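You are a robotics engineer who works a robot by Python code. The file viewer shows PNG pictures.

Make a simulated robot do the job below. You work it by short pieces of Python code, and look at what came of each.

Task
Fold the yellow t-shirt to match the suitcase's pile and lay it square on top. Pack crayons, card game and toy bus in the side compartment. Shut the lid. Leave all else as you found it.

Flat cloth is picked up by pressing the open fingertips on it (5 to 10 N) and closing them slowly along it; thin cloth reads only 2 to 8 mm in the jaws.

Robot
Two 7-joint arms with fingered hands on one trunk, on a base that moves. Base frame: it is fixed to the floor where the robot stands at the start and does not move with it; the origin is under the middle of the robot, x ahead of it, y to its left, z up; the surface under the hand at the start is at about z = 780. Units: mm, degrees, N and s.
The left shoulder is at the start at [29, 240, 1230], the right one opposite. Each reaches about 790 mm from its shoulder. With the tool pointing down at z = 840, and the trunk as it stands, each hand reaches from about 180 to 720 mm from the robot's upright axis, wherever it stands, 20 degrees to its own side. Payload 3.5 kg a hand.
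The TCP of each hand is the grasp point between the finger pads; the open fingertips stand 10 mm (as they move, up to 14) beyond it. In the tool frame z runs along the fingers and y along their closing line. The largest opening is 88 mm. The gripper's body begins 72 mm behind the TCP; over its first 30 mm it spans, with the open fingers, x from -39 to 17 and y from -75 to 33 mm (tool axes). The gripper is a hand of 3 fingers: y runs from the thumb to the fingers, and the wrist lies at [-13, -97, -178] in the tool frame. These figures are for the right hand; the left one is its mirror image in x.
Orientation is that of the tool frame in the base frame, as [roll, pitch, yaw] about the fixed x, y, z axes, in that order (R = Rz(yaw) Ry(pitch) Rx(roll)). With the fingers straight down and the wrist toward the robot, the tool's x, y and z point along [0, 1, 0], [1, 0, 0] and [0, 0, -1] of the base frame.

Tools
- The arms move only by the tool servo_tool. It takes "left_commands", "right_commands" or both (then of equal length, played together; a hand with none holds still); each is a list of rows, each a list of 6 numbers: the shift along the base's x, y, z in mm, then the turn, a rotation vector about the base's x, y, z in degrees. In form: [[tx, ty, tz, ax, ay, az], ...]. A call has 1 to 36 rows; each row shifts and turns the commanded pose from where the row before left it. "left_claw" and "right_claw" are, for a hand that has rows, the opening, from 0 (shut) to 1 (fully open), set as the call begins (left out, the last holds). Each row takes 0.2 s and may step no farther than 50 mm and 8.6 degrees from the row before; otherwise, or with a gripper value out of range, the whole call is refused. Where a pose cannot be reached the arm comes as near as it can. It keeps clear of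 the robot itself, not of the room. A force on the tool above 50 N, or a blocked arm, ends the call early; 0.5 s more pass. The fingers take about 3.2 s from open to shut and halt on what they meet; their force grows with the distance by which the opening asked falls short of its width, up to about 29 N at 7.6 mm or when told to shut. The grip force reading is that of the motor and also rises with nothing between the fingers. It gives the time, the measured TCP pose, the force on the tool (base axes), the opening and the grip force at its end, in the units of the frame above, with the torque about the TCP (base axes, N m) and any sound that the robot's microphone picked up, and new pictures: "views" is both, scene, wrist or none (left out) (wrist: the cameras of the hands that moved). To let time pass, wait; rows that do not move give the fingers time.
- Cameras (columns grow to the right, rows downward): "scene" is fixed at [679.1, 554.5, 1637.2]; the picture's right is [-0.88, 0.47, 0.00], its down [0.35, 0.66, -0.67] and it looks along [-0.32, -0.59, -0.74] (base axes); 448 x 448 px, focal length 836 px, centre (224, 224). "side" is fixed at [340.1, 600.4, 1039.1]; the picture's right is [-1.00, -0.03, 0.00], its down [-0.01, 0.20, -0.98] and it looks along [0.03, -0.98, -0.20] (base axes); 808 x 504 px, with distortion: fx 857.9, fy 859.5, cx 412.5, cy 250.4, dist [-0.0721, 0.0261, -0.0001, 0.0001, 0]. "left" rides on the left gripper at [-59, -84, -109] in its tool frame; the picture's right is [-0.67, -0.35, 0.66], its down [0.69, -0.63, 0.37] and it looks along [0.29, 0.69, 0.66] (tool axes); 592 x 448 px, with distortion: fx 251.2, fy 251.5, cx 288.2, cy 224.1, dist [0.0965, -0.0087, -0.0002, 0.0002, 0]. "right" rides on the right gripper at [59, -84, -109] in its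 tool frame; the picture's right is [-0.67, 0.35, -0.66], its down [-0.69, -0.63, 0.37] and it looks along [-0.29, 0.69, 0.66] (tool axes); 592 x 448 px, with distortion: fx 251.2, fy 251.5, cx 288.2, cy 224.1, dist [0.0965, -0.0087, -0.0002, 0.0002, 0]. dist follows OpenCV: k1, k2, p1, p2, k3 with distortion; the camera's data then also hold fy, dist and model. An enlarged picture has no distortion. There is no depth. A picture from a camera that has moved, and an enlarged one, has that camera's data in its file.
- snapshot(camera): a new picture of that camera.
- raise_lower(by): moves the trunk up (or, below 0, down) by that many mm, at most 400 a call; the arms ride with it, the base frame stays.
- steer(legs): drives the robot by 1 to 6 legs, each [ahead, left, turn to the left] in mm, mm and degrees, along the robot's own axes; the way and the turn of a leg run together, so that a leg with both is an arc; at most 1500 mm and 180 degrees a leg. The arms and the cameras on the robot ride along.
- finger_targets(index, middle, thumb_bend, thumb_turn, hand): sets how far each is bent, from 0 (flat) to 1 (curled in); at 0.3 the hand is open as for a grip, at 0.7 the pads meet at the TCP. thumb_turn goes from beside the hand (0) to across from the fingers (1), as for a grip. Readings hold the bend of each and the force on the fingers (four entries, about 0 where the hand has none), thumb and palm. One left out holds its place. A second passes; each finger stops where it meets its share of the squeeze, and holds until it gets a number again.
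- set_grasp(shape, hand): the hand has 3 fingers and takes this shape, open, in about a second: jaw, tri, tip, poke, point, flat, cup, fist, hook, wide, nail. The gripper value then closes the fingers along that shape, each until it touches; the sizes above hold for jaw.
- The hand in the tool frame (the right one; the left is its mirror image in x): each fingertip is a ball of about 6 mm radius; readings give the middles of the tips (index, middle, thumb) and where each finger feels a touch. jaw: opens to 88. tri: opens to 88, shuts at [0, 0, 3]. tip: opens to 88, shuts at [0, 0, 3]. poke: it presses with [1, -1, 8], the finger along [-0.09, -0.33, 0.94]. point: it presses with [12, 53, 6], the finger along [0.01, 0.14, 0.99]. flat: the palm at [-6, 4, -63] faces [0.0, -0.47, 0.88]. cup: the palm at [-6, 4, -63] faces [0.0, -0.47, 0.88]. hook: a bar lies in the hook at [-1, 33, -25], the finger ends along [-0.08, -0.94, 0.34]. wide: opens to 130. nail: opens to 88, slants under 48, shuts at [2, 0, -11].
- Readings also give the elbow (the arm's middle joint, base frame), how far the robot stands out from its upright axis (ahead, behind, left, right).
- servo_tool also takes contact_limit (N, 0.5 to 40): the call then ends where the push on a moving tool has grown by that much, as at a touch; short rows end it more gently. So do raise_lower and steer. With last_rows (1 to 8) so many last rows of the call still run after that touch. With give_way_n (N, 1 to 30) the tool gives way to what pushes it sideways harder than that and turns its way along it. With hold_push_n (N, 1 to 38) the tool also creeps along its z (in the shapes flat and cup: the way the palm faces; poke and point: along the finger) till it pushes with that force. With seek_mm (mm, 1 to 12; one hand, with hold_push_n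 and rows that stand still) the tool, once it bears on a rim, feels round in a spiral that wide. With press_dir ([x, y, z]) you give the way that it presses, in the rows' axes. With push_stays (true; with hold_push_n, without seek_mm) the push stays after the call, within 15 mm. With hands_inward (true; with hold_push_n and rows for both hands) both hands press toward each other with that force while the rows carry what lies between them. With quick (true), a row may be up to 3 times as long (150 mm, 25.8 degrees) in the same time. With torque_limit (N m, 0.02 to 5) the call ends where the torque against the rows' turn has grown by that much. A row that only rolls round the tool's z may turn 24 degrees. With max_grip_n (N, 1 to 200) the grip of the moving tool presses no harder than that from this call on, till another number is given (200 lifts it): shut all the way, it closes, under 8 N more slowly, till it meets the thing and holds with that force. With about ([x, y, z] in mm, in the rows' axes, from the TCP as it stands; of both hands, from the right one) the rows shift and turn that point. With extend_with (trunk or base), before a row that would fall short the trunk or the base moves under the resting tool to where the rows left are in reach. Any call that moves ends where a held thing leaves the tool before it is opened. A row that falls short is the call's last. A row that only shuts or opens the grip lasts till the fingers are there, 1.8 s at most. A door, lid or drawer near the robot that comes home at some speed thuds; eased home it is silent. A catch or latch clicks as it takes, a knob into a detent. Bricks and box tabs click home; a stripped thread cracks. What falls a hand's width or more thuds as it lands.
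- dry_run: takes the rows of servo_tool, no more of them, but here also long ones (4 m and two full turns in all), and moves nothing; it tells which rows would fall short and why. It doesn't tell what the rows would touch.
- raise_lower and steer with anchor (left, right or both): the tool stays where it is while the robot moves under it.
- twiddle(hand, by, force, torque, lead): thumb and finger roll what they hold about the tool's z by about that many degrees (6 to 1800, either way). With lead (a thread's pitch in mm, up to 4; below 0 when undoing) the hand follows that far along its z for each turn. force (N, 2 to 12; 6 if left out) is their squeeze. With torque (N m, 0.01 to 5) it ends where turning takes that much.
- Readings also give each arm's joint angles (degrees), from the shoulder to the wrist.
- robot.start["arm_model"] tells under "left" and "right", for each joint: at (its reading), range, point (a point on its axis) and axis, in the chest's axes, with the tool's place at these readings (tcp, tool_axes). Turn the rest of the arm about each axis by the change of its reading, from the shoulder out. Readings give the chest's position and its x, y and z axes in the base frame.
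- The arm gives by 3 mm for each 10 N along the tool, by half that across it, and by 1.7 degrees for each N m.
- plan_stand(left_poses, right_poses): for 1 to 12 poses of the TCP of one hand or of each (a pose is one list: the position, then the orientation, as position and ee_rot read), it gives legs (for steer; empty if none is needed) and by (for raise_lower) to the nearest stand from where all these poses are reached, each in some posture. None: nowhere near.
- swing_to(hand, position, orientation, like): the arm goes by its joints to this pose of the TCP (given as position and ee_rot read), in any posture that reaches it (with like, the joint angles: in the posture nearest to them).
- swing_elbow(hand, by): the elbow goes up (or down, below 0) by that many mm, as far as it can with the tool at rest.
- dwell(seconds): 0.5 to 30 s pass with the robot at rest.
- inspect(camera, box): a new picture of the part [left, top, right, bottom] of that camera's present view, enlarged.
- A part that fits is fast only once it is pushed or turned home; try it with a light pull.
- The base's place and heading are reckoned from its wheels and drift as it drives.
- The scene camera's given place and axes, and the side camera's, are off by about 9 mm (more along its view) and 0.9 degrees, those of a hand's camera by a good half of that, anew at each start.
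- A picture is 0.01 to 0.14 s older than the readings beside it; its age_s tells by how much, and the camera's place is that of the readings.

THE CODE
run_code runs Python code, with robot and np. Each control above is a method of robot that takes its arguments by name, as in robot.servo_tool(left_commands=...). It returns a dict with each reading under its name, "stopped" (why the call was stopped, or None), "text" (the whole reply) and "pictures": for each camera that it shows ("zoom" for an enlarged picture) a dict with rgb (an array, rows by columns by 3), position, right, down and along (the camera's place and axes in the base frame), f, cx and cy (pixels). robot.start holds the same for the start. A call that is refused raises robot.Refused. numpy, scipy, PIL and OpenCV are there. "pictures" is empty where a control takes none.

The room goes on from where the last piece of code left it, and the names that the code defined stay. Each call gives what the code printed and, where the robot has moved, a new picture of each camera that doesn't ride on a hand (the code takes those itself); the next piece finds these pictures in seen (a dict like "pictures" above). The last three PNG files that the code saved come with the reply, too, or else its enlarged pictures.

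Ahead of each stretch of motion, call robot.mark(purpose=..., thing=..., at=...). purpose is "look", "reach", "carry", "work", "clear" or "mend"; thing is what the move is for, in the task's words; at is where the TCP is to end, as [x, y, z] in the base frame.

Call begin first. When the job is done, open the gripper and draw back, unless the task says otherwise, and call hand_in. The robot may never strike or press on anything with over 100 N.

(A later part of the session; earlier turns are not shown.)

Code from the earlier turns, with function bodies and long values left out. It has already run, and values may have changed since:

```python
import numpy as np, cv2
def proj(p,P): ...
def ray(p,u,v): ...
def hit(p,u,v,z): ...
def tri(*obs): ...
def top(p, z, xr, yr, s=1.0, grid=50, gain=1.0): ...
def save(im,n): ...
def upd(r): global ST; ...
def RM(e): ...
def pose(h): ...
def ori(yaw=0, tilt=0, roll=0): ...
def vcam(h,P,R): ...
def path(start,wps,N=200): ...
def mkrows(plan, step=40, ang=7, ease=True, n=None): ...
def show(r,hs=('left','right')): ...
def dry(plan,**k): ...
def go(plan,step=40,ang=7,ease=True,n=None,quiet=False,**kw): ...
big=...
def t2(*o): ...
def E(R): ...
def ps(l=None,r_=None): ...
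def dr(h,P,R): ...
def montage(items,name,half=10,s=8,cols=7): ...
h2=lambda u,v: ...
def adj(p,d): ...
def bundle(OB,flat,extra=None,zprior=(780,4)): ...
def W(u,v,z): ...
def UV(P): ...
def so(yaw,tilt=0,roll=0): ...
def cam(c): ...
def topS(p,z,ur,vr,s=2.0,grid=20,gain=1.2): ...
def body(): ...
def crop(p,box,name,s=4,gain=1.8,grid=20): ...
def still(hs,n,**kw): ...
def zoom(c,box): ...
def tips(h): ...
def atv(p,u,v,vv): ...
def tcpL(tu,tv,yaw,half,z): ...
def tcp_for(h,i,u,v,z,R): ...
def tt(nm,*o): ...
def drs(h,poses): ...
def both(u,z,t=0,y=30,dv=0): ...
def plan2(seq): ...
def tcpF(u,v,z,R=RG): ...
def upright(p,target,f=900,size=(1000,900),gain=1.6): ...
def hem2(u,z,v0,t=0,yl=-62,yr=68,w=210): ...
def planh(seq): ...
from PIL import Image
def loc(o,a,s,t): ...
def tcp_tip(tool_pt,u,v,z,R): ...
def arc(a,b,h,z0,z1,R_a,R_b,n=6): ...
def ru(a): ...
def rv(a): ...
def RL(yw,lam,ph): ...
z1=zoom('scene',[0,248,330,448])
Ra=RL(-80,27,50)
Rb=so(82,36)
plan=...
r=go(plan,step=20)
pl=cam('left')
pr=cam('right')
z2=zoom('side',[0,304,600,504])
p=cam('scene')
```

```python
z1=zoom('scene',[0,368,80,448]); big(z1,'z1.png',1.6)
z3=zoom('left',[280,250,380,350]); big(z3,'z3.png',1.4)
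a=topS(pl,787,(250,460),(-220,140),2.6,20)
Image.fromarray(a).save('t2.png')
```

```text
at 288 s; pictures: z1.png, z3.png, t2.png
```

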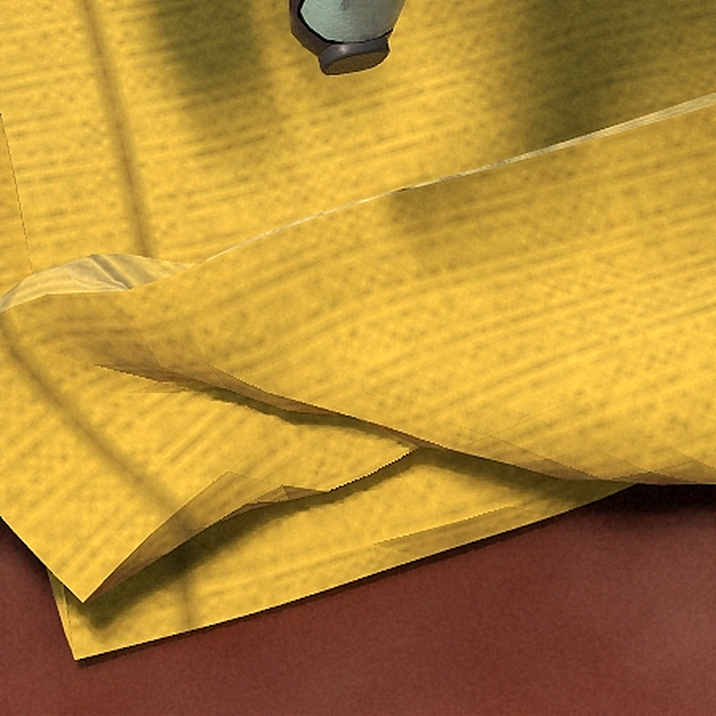

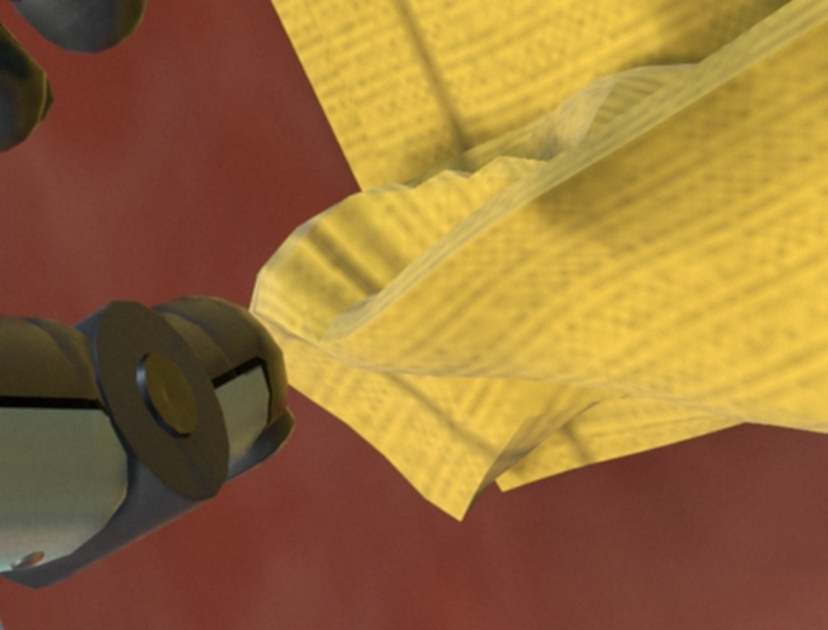

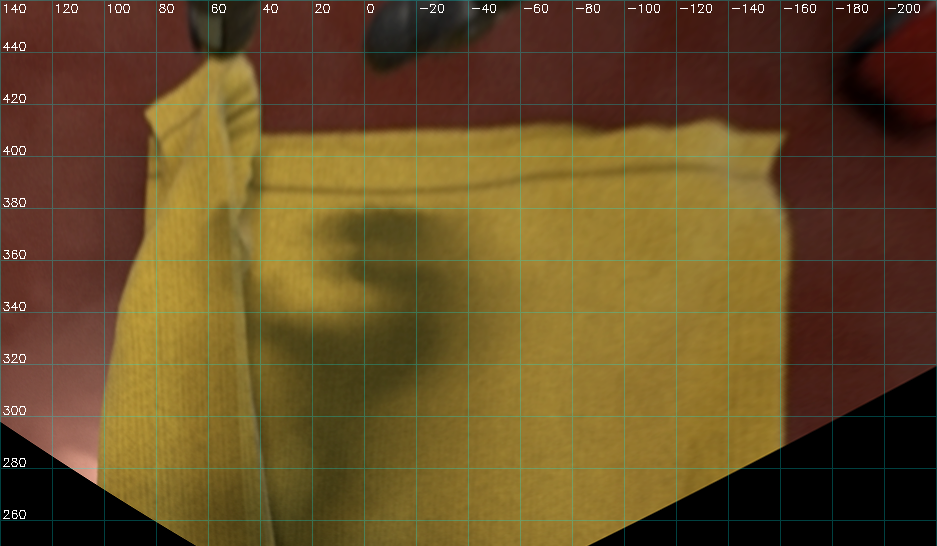

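```python
def RR(yw,lam,ph): return ru(-ph)*rv(-lam)*so(yw,0)
Rc=RL(-78,24,42); Rd=RR(82,6,0)
f5=[-5,28,2.5]   # left index tip at claw 0.5
plan={'left':[(W(368,42,862),RL(-73,18,28)),(tcp_tip(f5,378,18,830,Rc),Rc),(tcp_tip(f5,380,18,803,Rc),Rc)],
      'right':[(W(200,-70,875),so(81,6)),(W(370,-130,845),Rd),(W(386,-134,797),Rd)]}
full={'left':plan['left']+[(tcp_tip(f5,382,30,791,Rc),Rc),(tcp_tip(f5,386,86,791,Rc),Rc)],'right':plan['right']+[plan['right'][-1]]*2}
d=dry(full)
for lam,ph in [(27,50),(30,45),(25,40)]:
    print(drs('right',[(W(386,-134,792),Rd),(W(386,-70,862),RR(82,lam*.6,ph*.6)),(W(386,-60,835),RR(82,lam,ph)),(W(386,-35,808),RR(82,lam,ph))])[:200])
```

```text
every row is in reach
left fingertips at the last pose, as now bent (base frame): [[656.0, 60.0, 796.0], [668.0, 57.0, 802.0], [656.0, 90.0, 822.0]]
right fingertips at the last pose, as now bent (base frame): [[632.0, -147.0, 794.0], [646.0, -150.0, 795.0], [627.0, -186.0, 795.0]]
right hand would fall short: row 3, 4 (row 3: the arm would meet the other arm; short by 6.0 mm and 5.0 degrees; the last pose is in reach with the trunk moved by -100.0 mm; with extend_with the robot
right hand would fall short: row 4 (row 4: the arm would meet the other arm; short by 35.0 mm and 0.0 degrees; the last pose is in reach with the trunk moved by -100.0 mm; with extend_with the robot l
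right hand would fall short: row 4 (row 4: the arm would meet the other arm; short by 18.0 mm and 0.0 degrees; the last pose is in reach with the trunk moved by -50.0 mm; with extend_with the robot lo
at 288 s; pictures: scene, side
```

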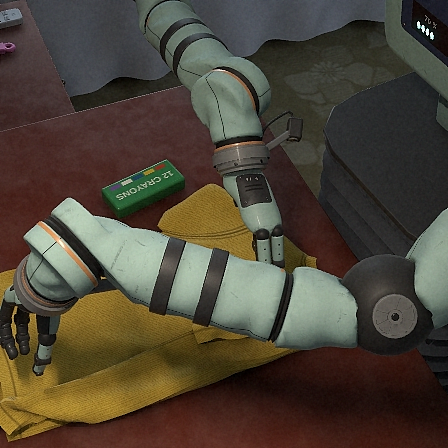

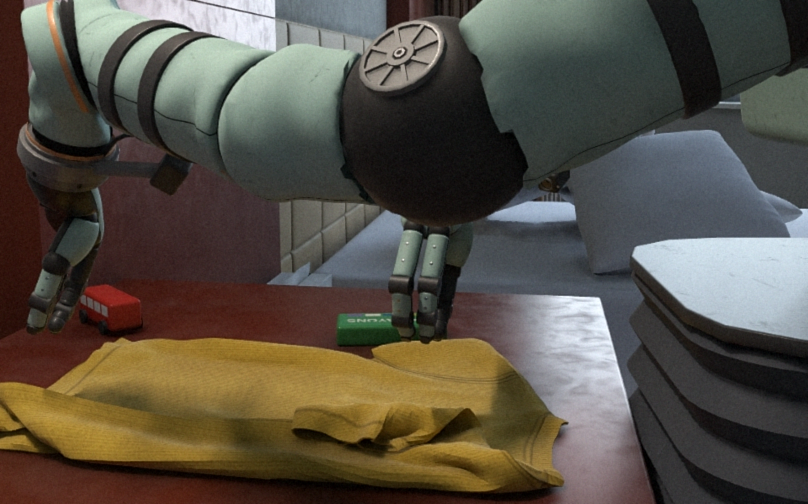

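```python
robot.mark(purpose='reach',thing='yellow t-shirt',at=list(W(386,-134,791)))
r=go(plan,left_claw=0.5,right_claw=0.38)
r=robot.servo_tool(right_commands=[[0]*6]*5,hold_push_n=5,push_stays=True); upd(r); show(r)
print(tips('left'),tips('right'))
pl=cam('left'); pr=cam('right')
Image.fromarray(np.hstack([pl['rgb'],pr['rgb']])).resize((1776,672)).save('lr.png')
z1=zoom('scene',[0,328,120,448]); big(z1,'z1.png',1.6)
```

```text
t 291.2 stopped: None
  left [643.7, 5.4, 822.9] [-138.7, -25.6, -13.9] F [1.5, -2.8, 1.7] gap 43.5 grip 0.1
  right [632.0, -166.4, 796.3] [179.3, 5.8, 165.6] F [0.1, 0.3, 0.0] gap 33.2 grip 0.1
   ["left joints allow a turn about the tool's z of: [10.0, -100.0]", "right joints allow a turn about the tool's z of: [30.0, -10.0]"]
t 292.6 stopped: None
  left [643.1, 5.5, 823.0] [-138.7, -25.6, -13.8] F [1.8, -2.8, 1.8] gap 43.5 grip 0.1
  right [632.6, -166.1, 791.2] [179.1, 5.8, 165.6] F [-0.5, 0.6, 4.9] gap 33.2 grip 0.0
   ["right joints allow a turn about the tool's z of: [30.0, -10.0]"]
[[380.2, 18.4, 802.6], [392.0, 17.1, 808.8], [373.4, 62.2, 839.3]] [[384.7, -111.5, 788.4], [399.1, -113.8, 789.1], [383.7, -156.2, 788.5]]
at 293 s; pictures: scene, side, lr.png, z1.png
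```

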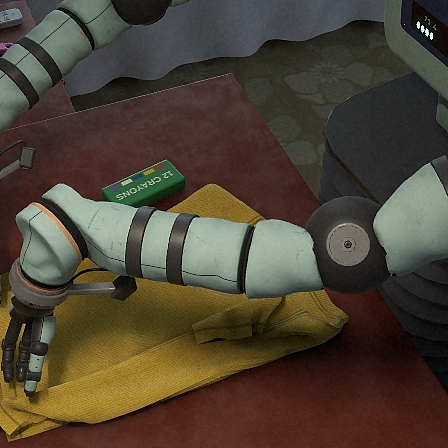

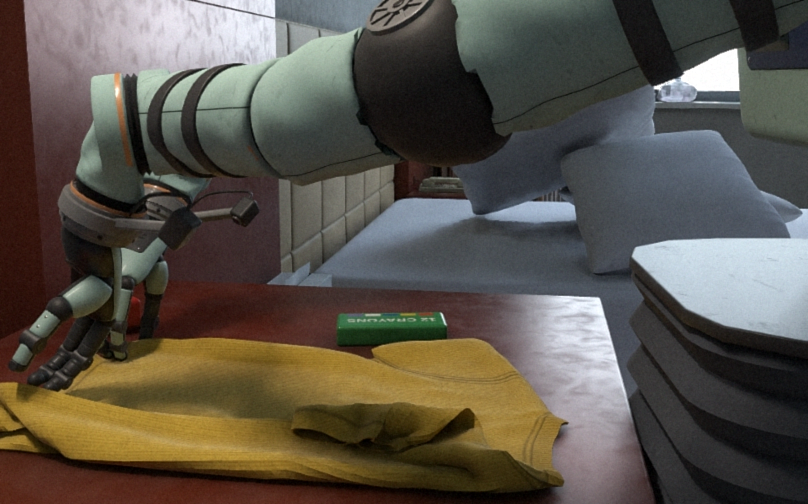

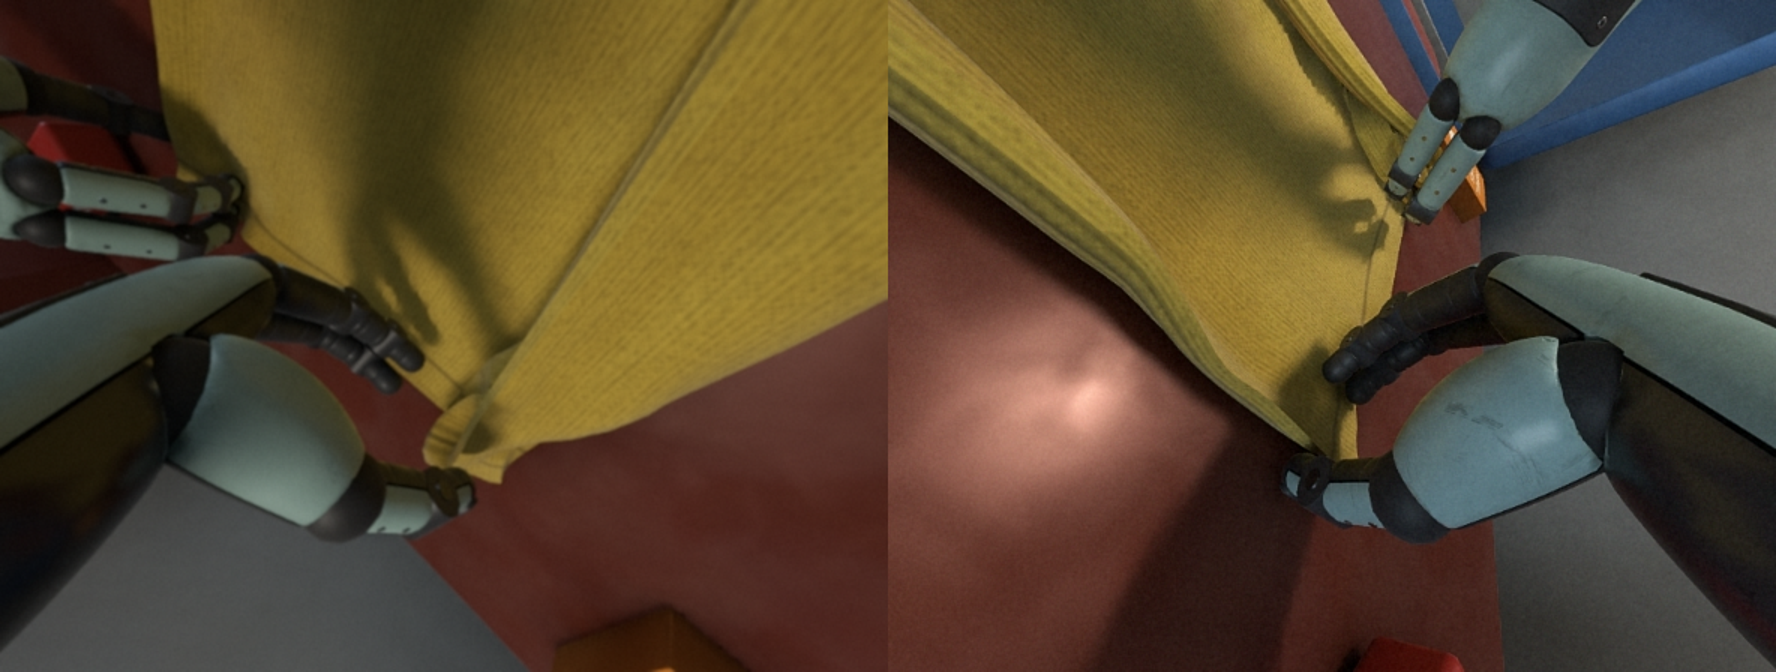

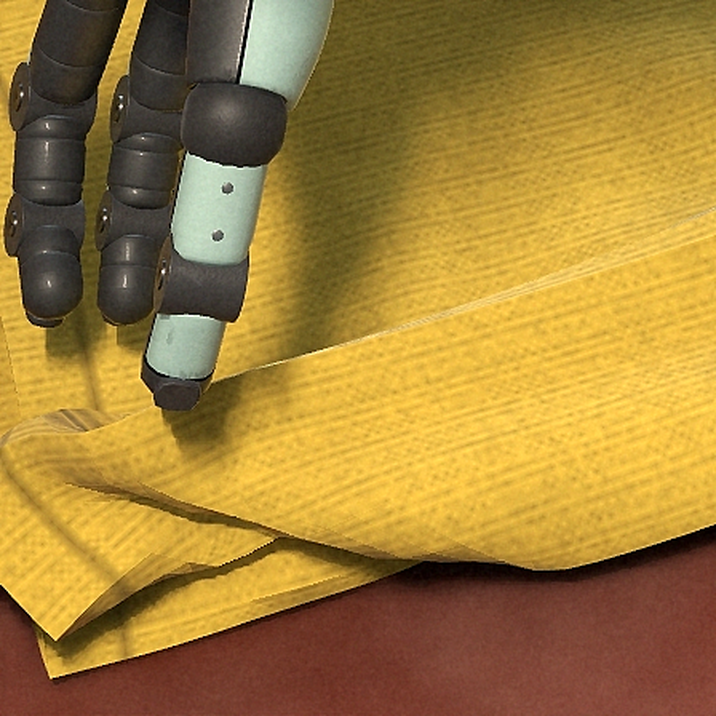

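```python
robot.mark(purpose='work',thing='yellow t-shirt',at=list(tcp_for('left',0,386,84,792,Rc)))
plan={'left':[(tcp_for('left',0,382,28,792,Rc),Rc),(tcp_for('left',0,386,84,792,Rc),Rc)]}
r=go(plan,step=10)
print(tips('left'))
pl=cam('left'); pr=cam('right')
Image.fromarray(np.hstack([pl['rgb'],pr['rgb']])).resize((1776,672)).save('lr.png')
z1=zoom('scene',[0,328,120,448]); big(z1,'z1.png',1.6)
```

```text
t 295.7 stopped: None
  left [656.2, 70.1, 812.6] [-138.9, -26.0, -13.2] F [1.1, -3.6, 2.8] gap 43.5 grip 0.0
   ["left joints allow a turn about the tool's z of: [10.0, -120.0]"]
[[386.3, 84.0, 792.3], [398.1, 82.8, 798.6], [378.8, 127.9, 828.8]]
at 296 s; pictures: scene, side, lr.png, z1.png
```

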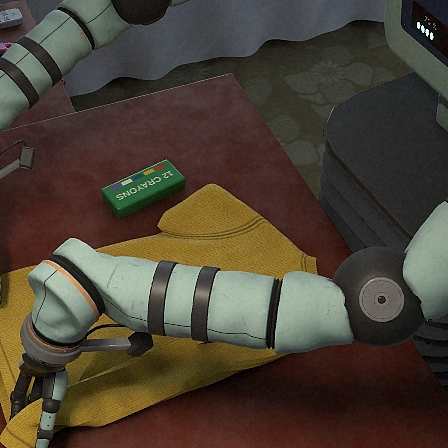

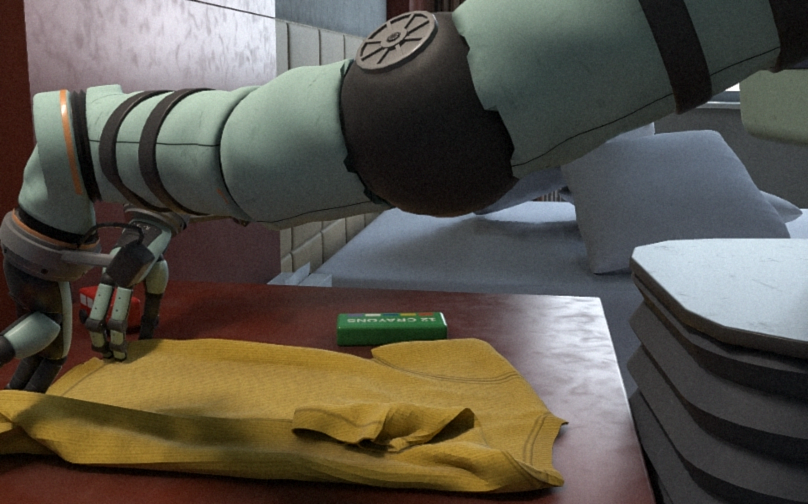

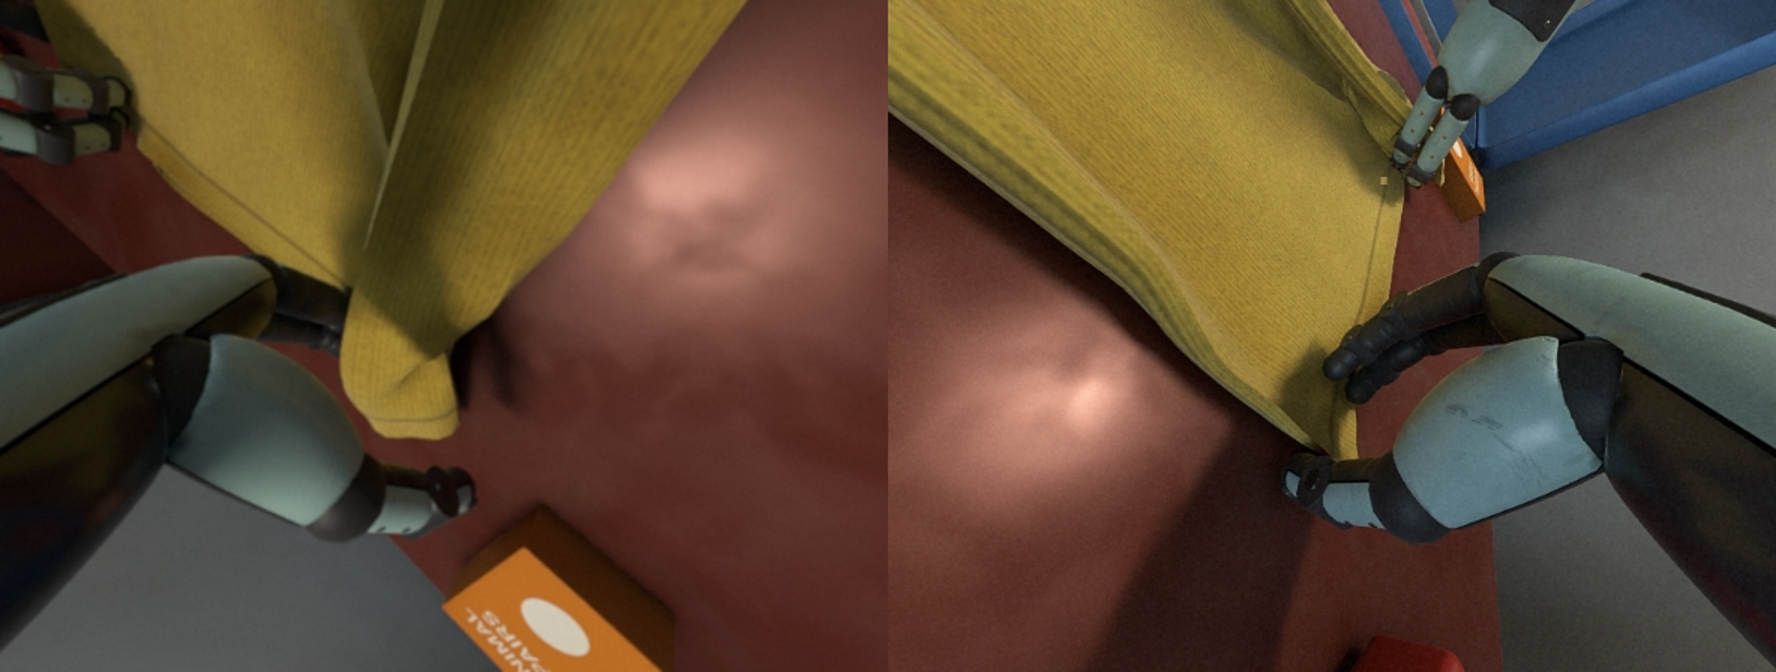

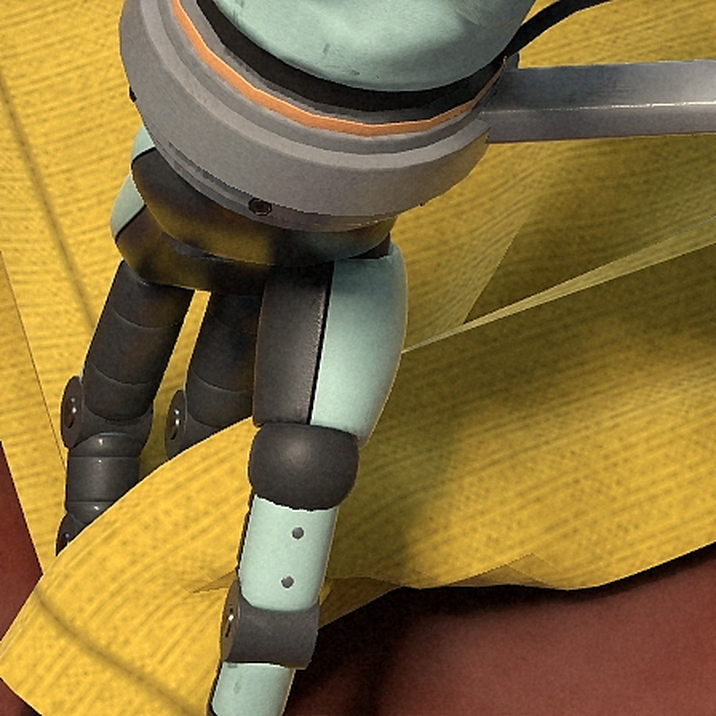

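```python
z3=zoom('left',[200,130,380,320]); big(z3,'z3.png',1.8)
z4=zoom('right',[270,20,400,150]); big(z4,'z4.png',1.8)
z2=zoom('side',[0,360,160,480]); big(z2,'z2.png',1.2)
```

```text
at 296 s; pictures: z3.png, z4.png, z2.png
```

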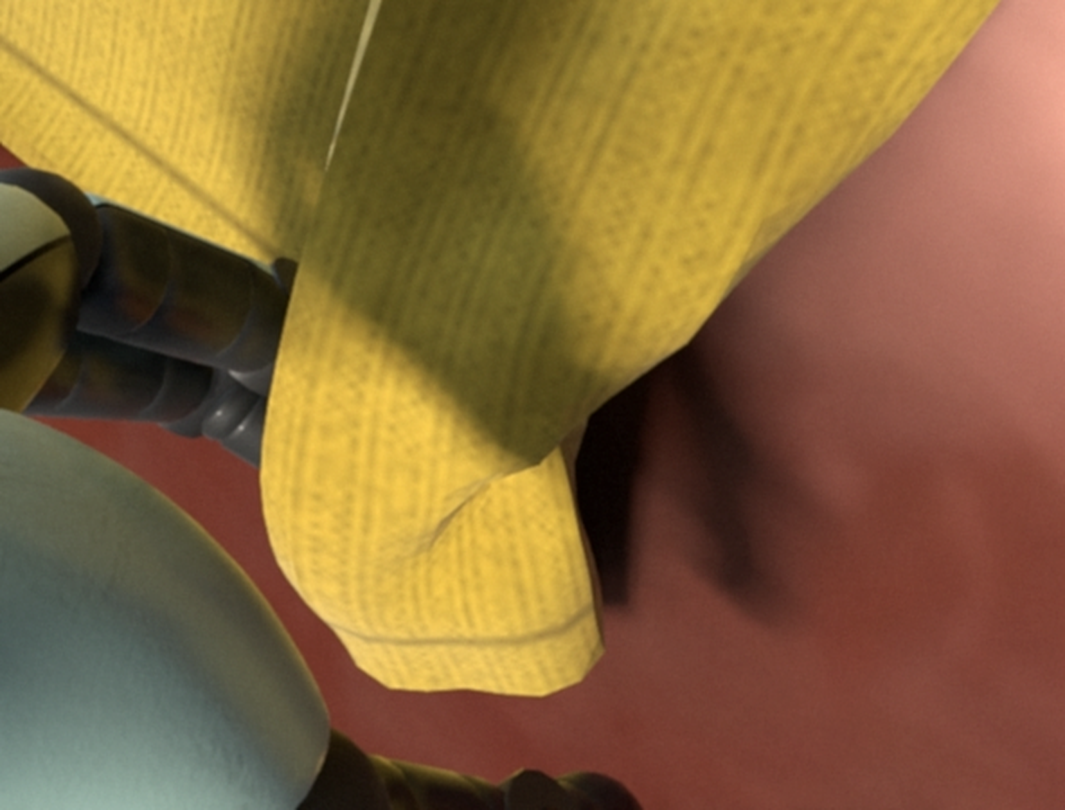

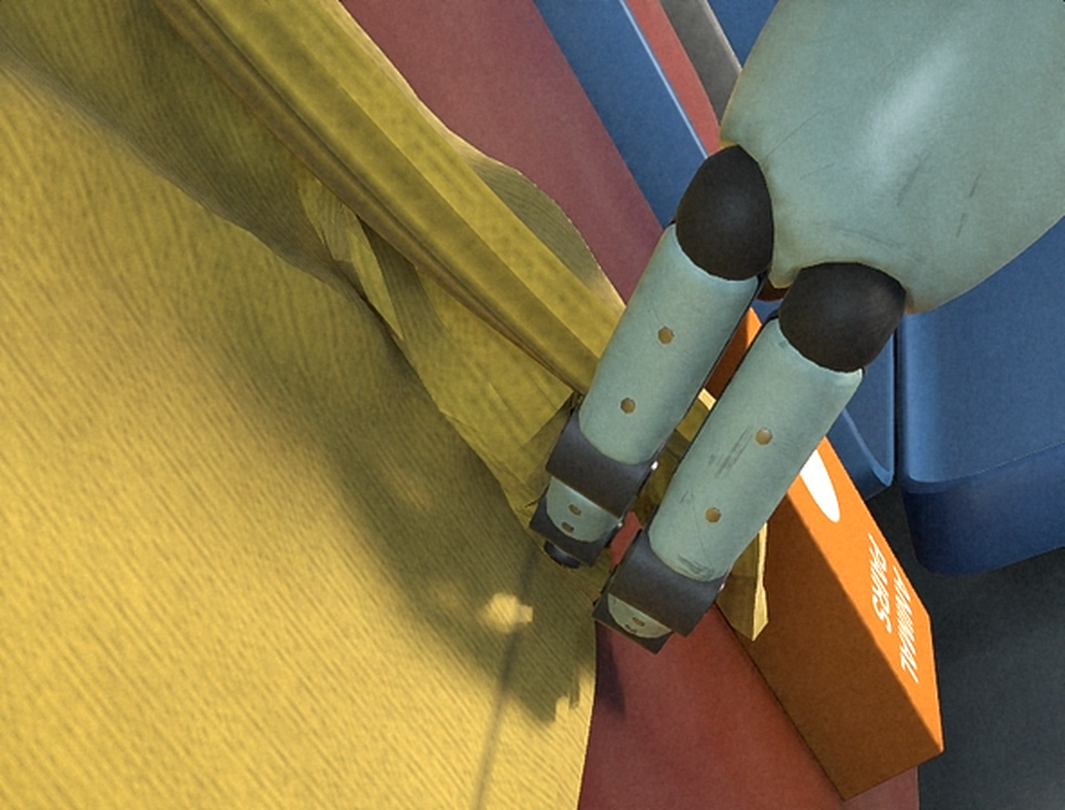

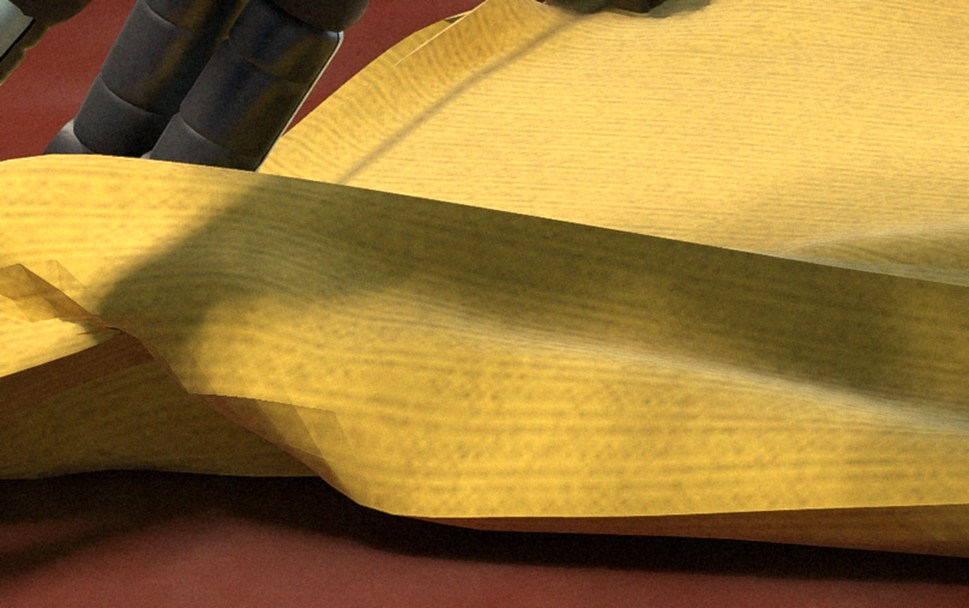

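```python
plan={'left':[(tcp_for('left',0,386,50,794,Rc),Rc),(tcp_for('left',0,380,16,800,Rc),Rc)]}
r=go(plan,step=12)
pl=cam('left'); pr=cam('right')
Image.fromarray(np.hstack([pl['rgb'],pr['rgb']])).resize((1776,672)).save('lr.png')
z1=zoom('scene',[0,328,120,448]); big(z1,'z1.png',1.6)
z4=zoom('right',[270,20,400,150]); big(z4,'z4.png',1.5)
```

```text
t 297.6 stopped: None
  left [643.3, 2.1, 820.0] [-139.3, -25.4, -13.5] F [2.1, -1.4, 3.0] gap 43.5 grip 0.1
   ["left joints allow a turn about the tool's z of: [0.0, -100.0]"]
at 298 s; pictures: scene, side, lr.png, z1.png, z4.png
```

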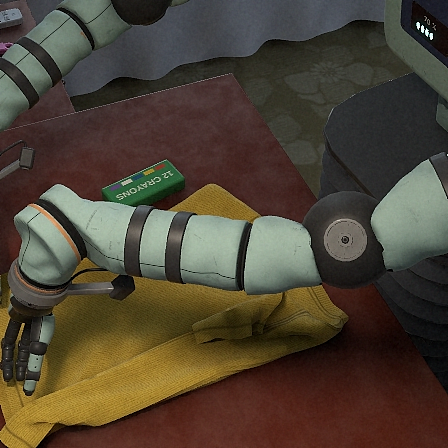

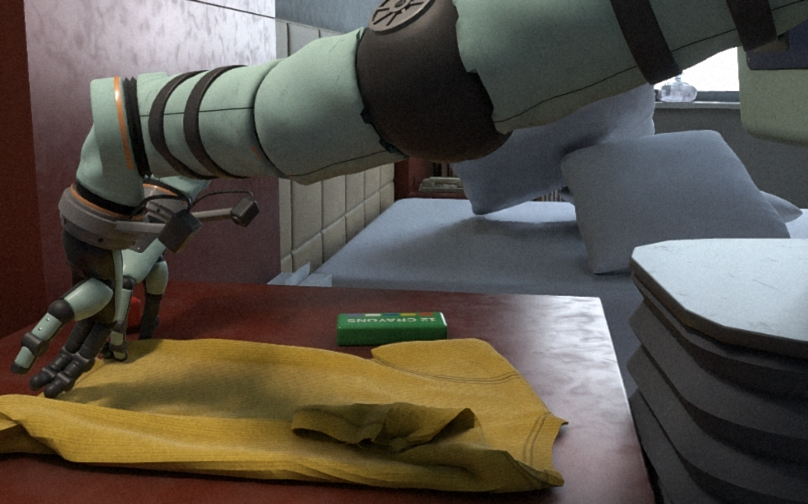

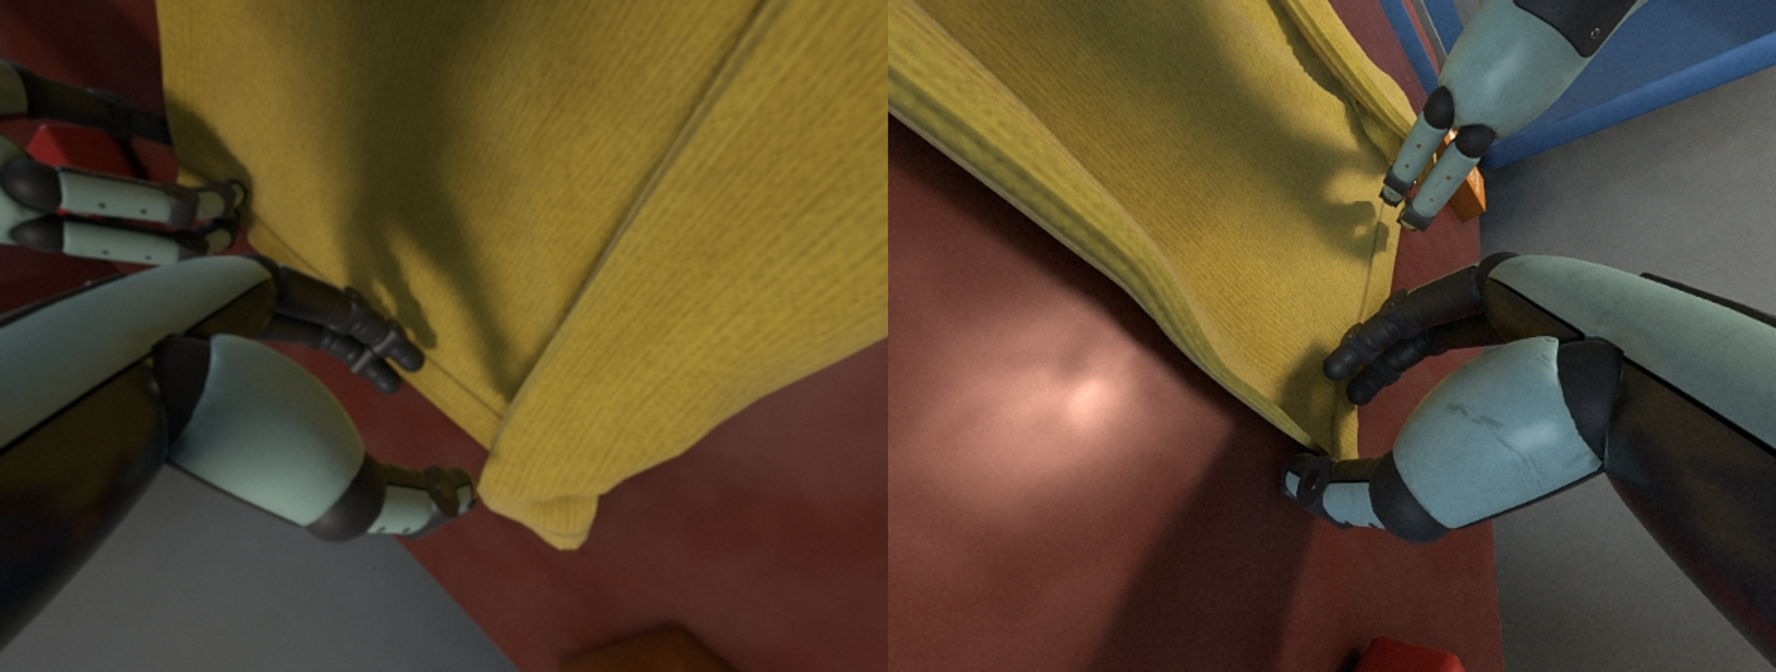

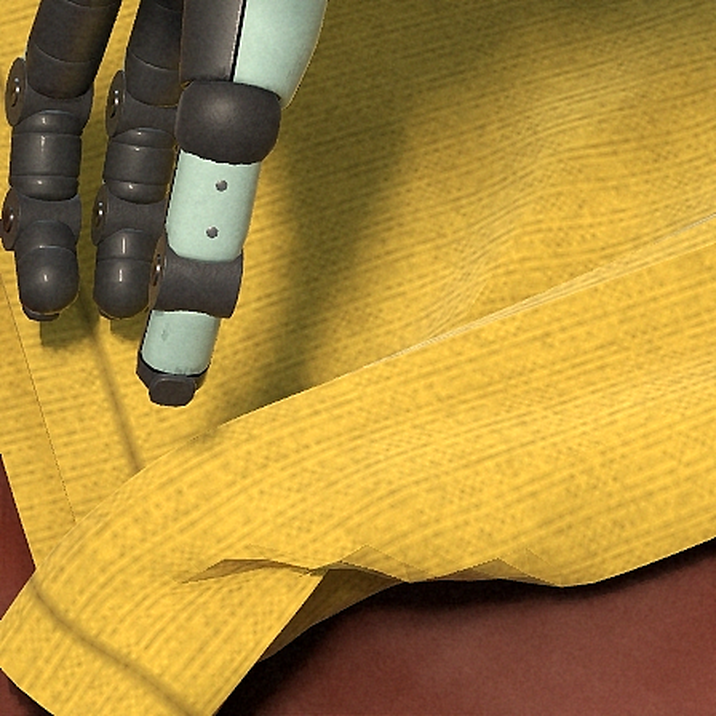

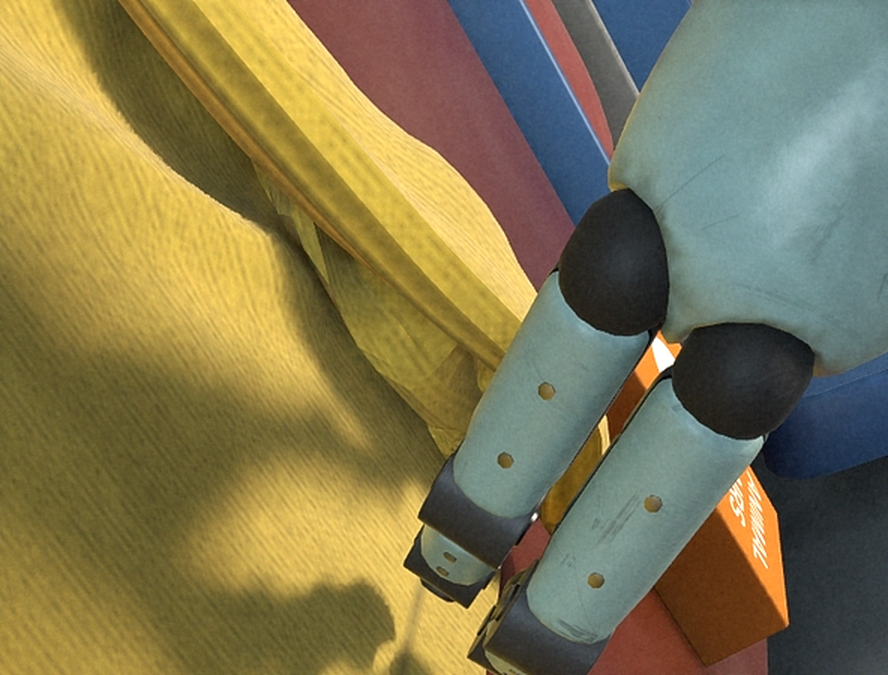

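```python
z3=zoom('left',[290,230,450,390]); big(z3,'z3.png',2)
z2=zoom('side',[0,360,160,480]); big(z2,'z2.png',1.2)
a=topS(pl,795,(300,470),(0,170),5,20)
b=topS(cam('scene'),795,(300,470),(0,170),5,20)
Image.fromarray(np.hstack([a,b])).save('t2.png')
```

```text
at 298 s; pictures: z3.png, z2.png, t2.png
```

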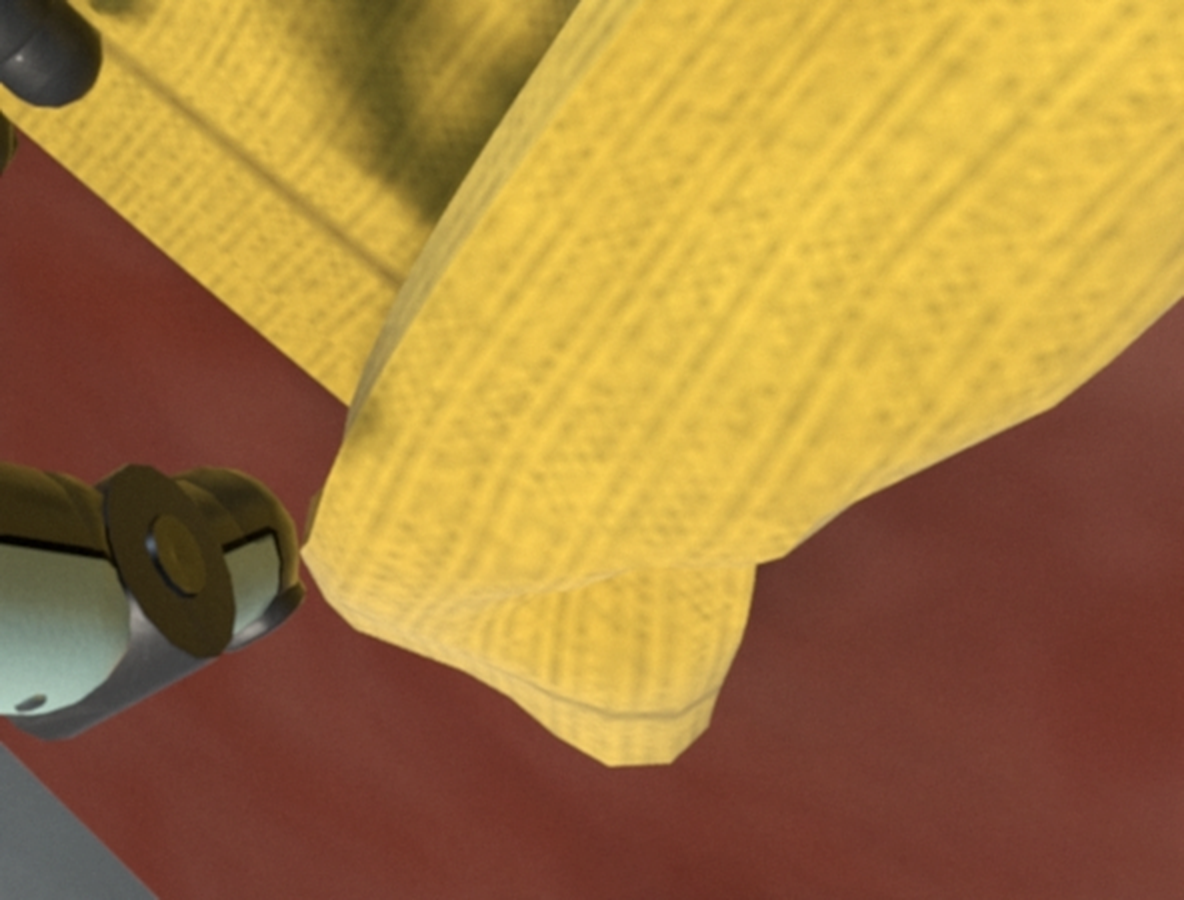

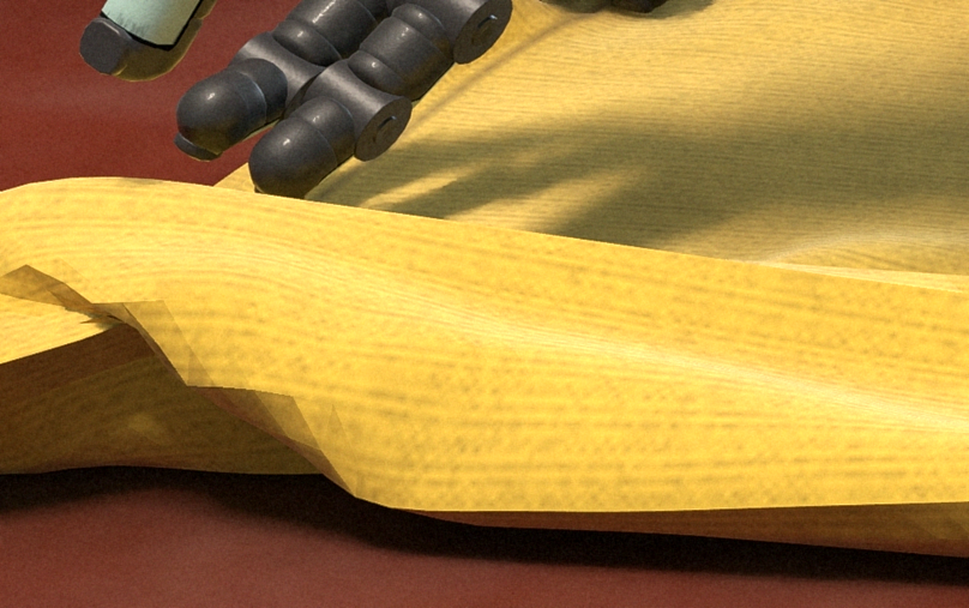

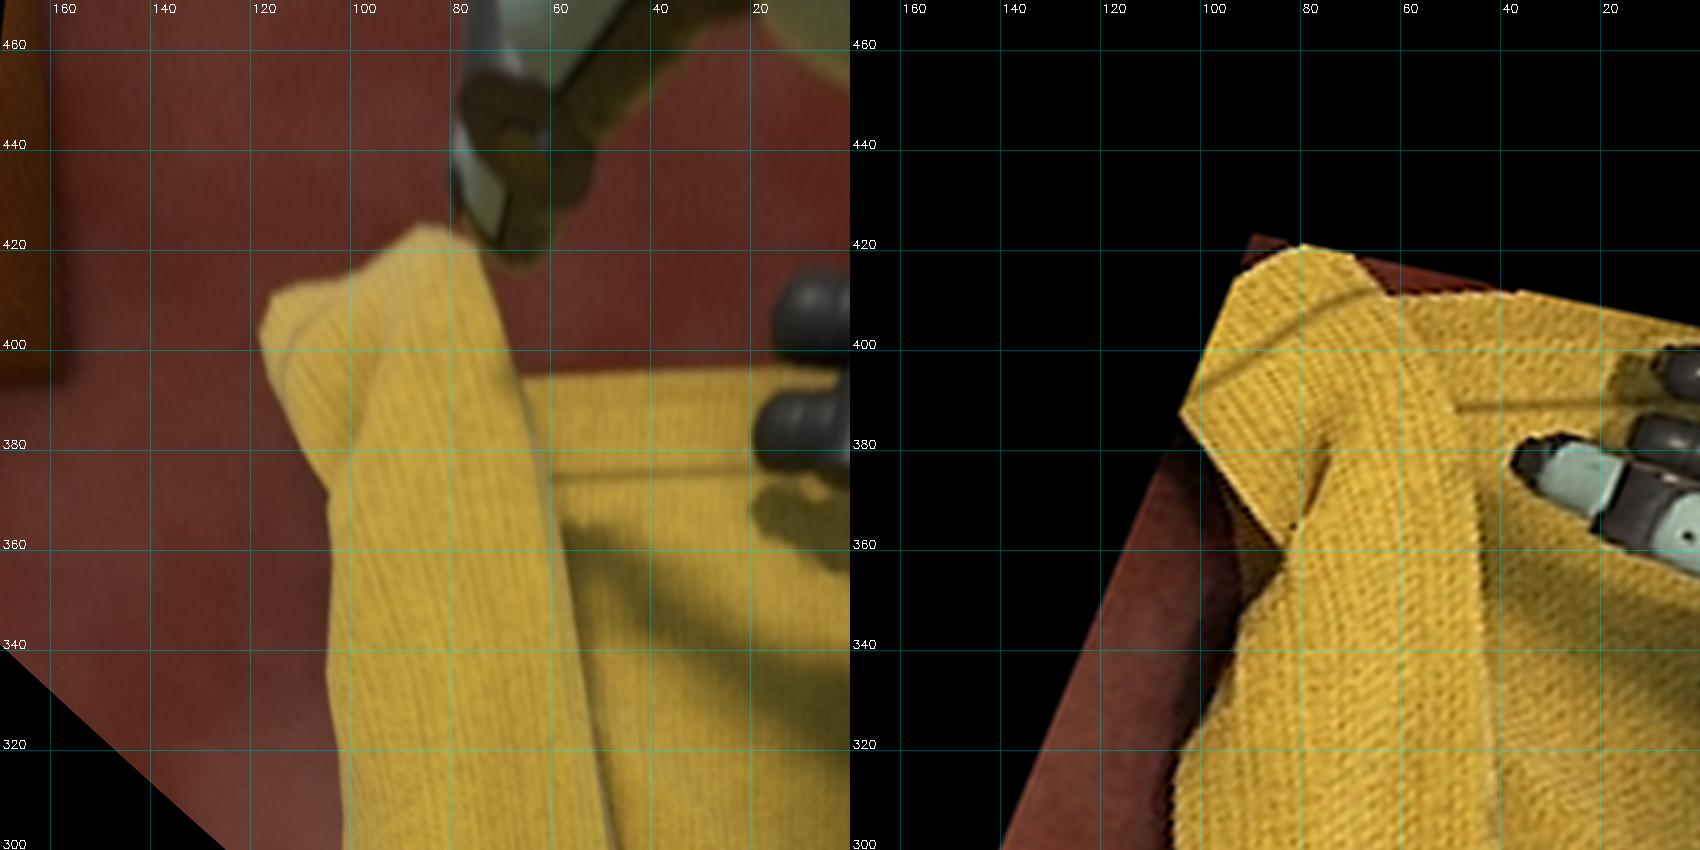

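```python
Re=RL(-78,26,36)
g=[(W(388,60,815),Rc),(W(392,80,813),Rc)]
pull=[(W(395,55,812),Rc),(W(396,34,804),Re)]
d=dry({'left':g+pull})
robot.mark(purpose='mend',thing='yellow t-shirt',at=list(pull[-1][0]))
r=go({'left':g},step=14)
r=still(['left'],9,left_claw=0)
z1=zoom('scene',[0,328,120,448]); big(z1,'z0.png',1.3)
r=go({'left':pull},step=10)
pl=cam('left'); pr=cam('right')
Image.fromarray(np.hstack([pl['rgb'],pr['rgb']])).resize((1776,672)).save('lr.png')
z1=zoom('scene',[0,328,120,448]); big(z1,'z1.png',1.6)
```

```text
every row is in reach
left fingertips at the last pose, as now bent (base frame): [[660.0, -21.0, 786.0], [672.0, -24.0, 792.0], [658.0, 26.0, 817.0]]
t 299.1 stopped: None
  left [661.4, 46.6, 813.2] [-138.9, -25.9, -13.8] F [1.6, -2.2, 3.0] gap 43.5 grip 0.1
   ["left joints allow a turn about the tool's z of: [10.0, -110.0]"]
t 304.0 stopped: None
  left [661.2, 46.2, 813.3] [-138.8, -26.0, -13.8] F [1.8, -3.5, 1.2] gap 0.0 grip 28.9
   ["left joints allow a turn about the tool's z of: [10.0, -110.0]"]
t 305.7 stopped: None
  left [662.0, -0.7, 803.7] [-145.5, -27.8, -11.8] F [1.7, -0.9, 2.6] gap 0.0 grip 29.3
   ["left joints allow a turn about the tool's z of: [0.0, -100.0]"]
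at 306 s; pictures: scene, side, z0.png, lr.png, z1.png
```

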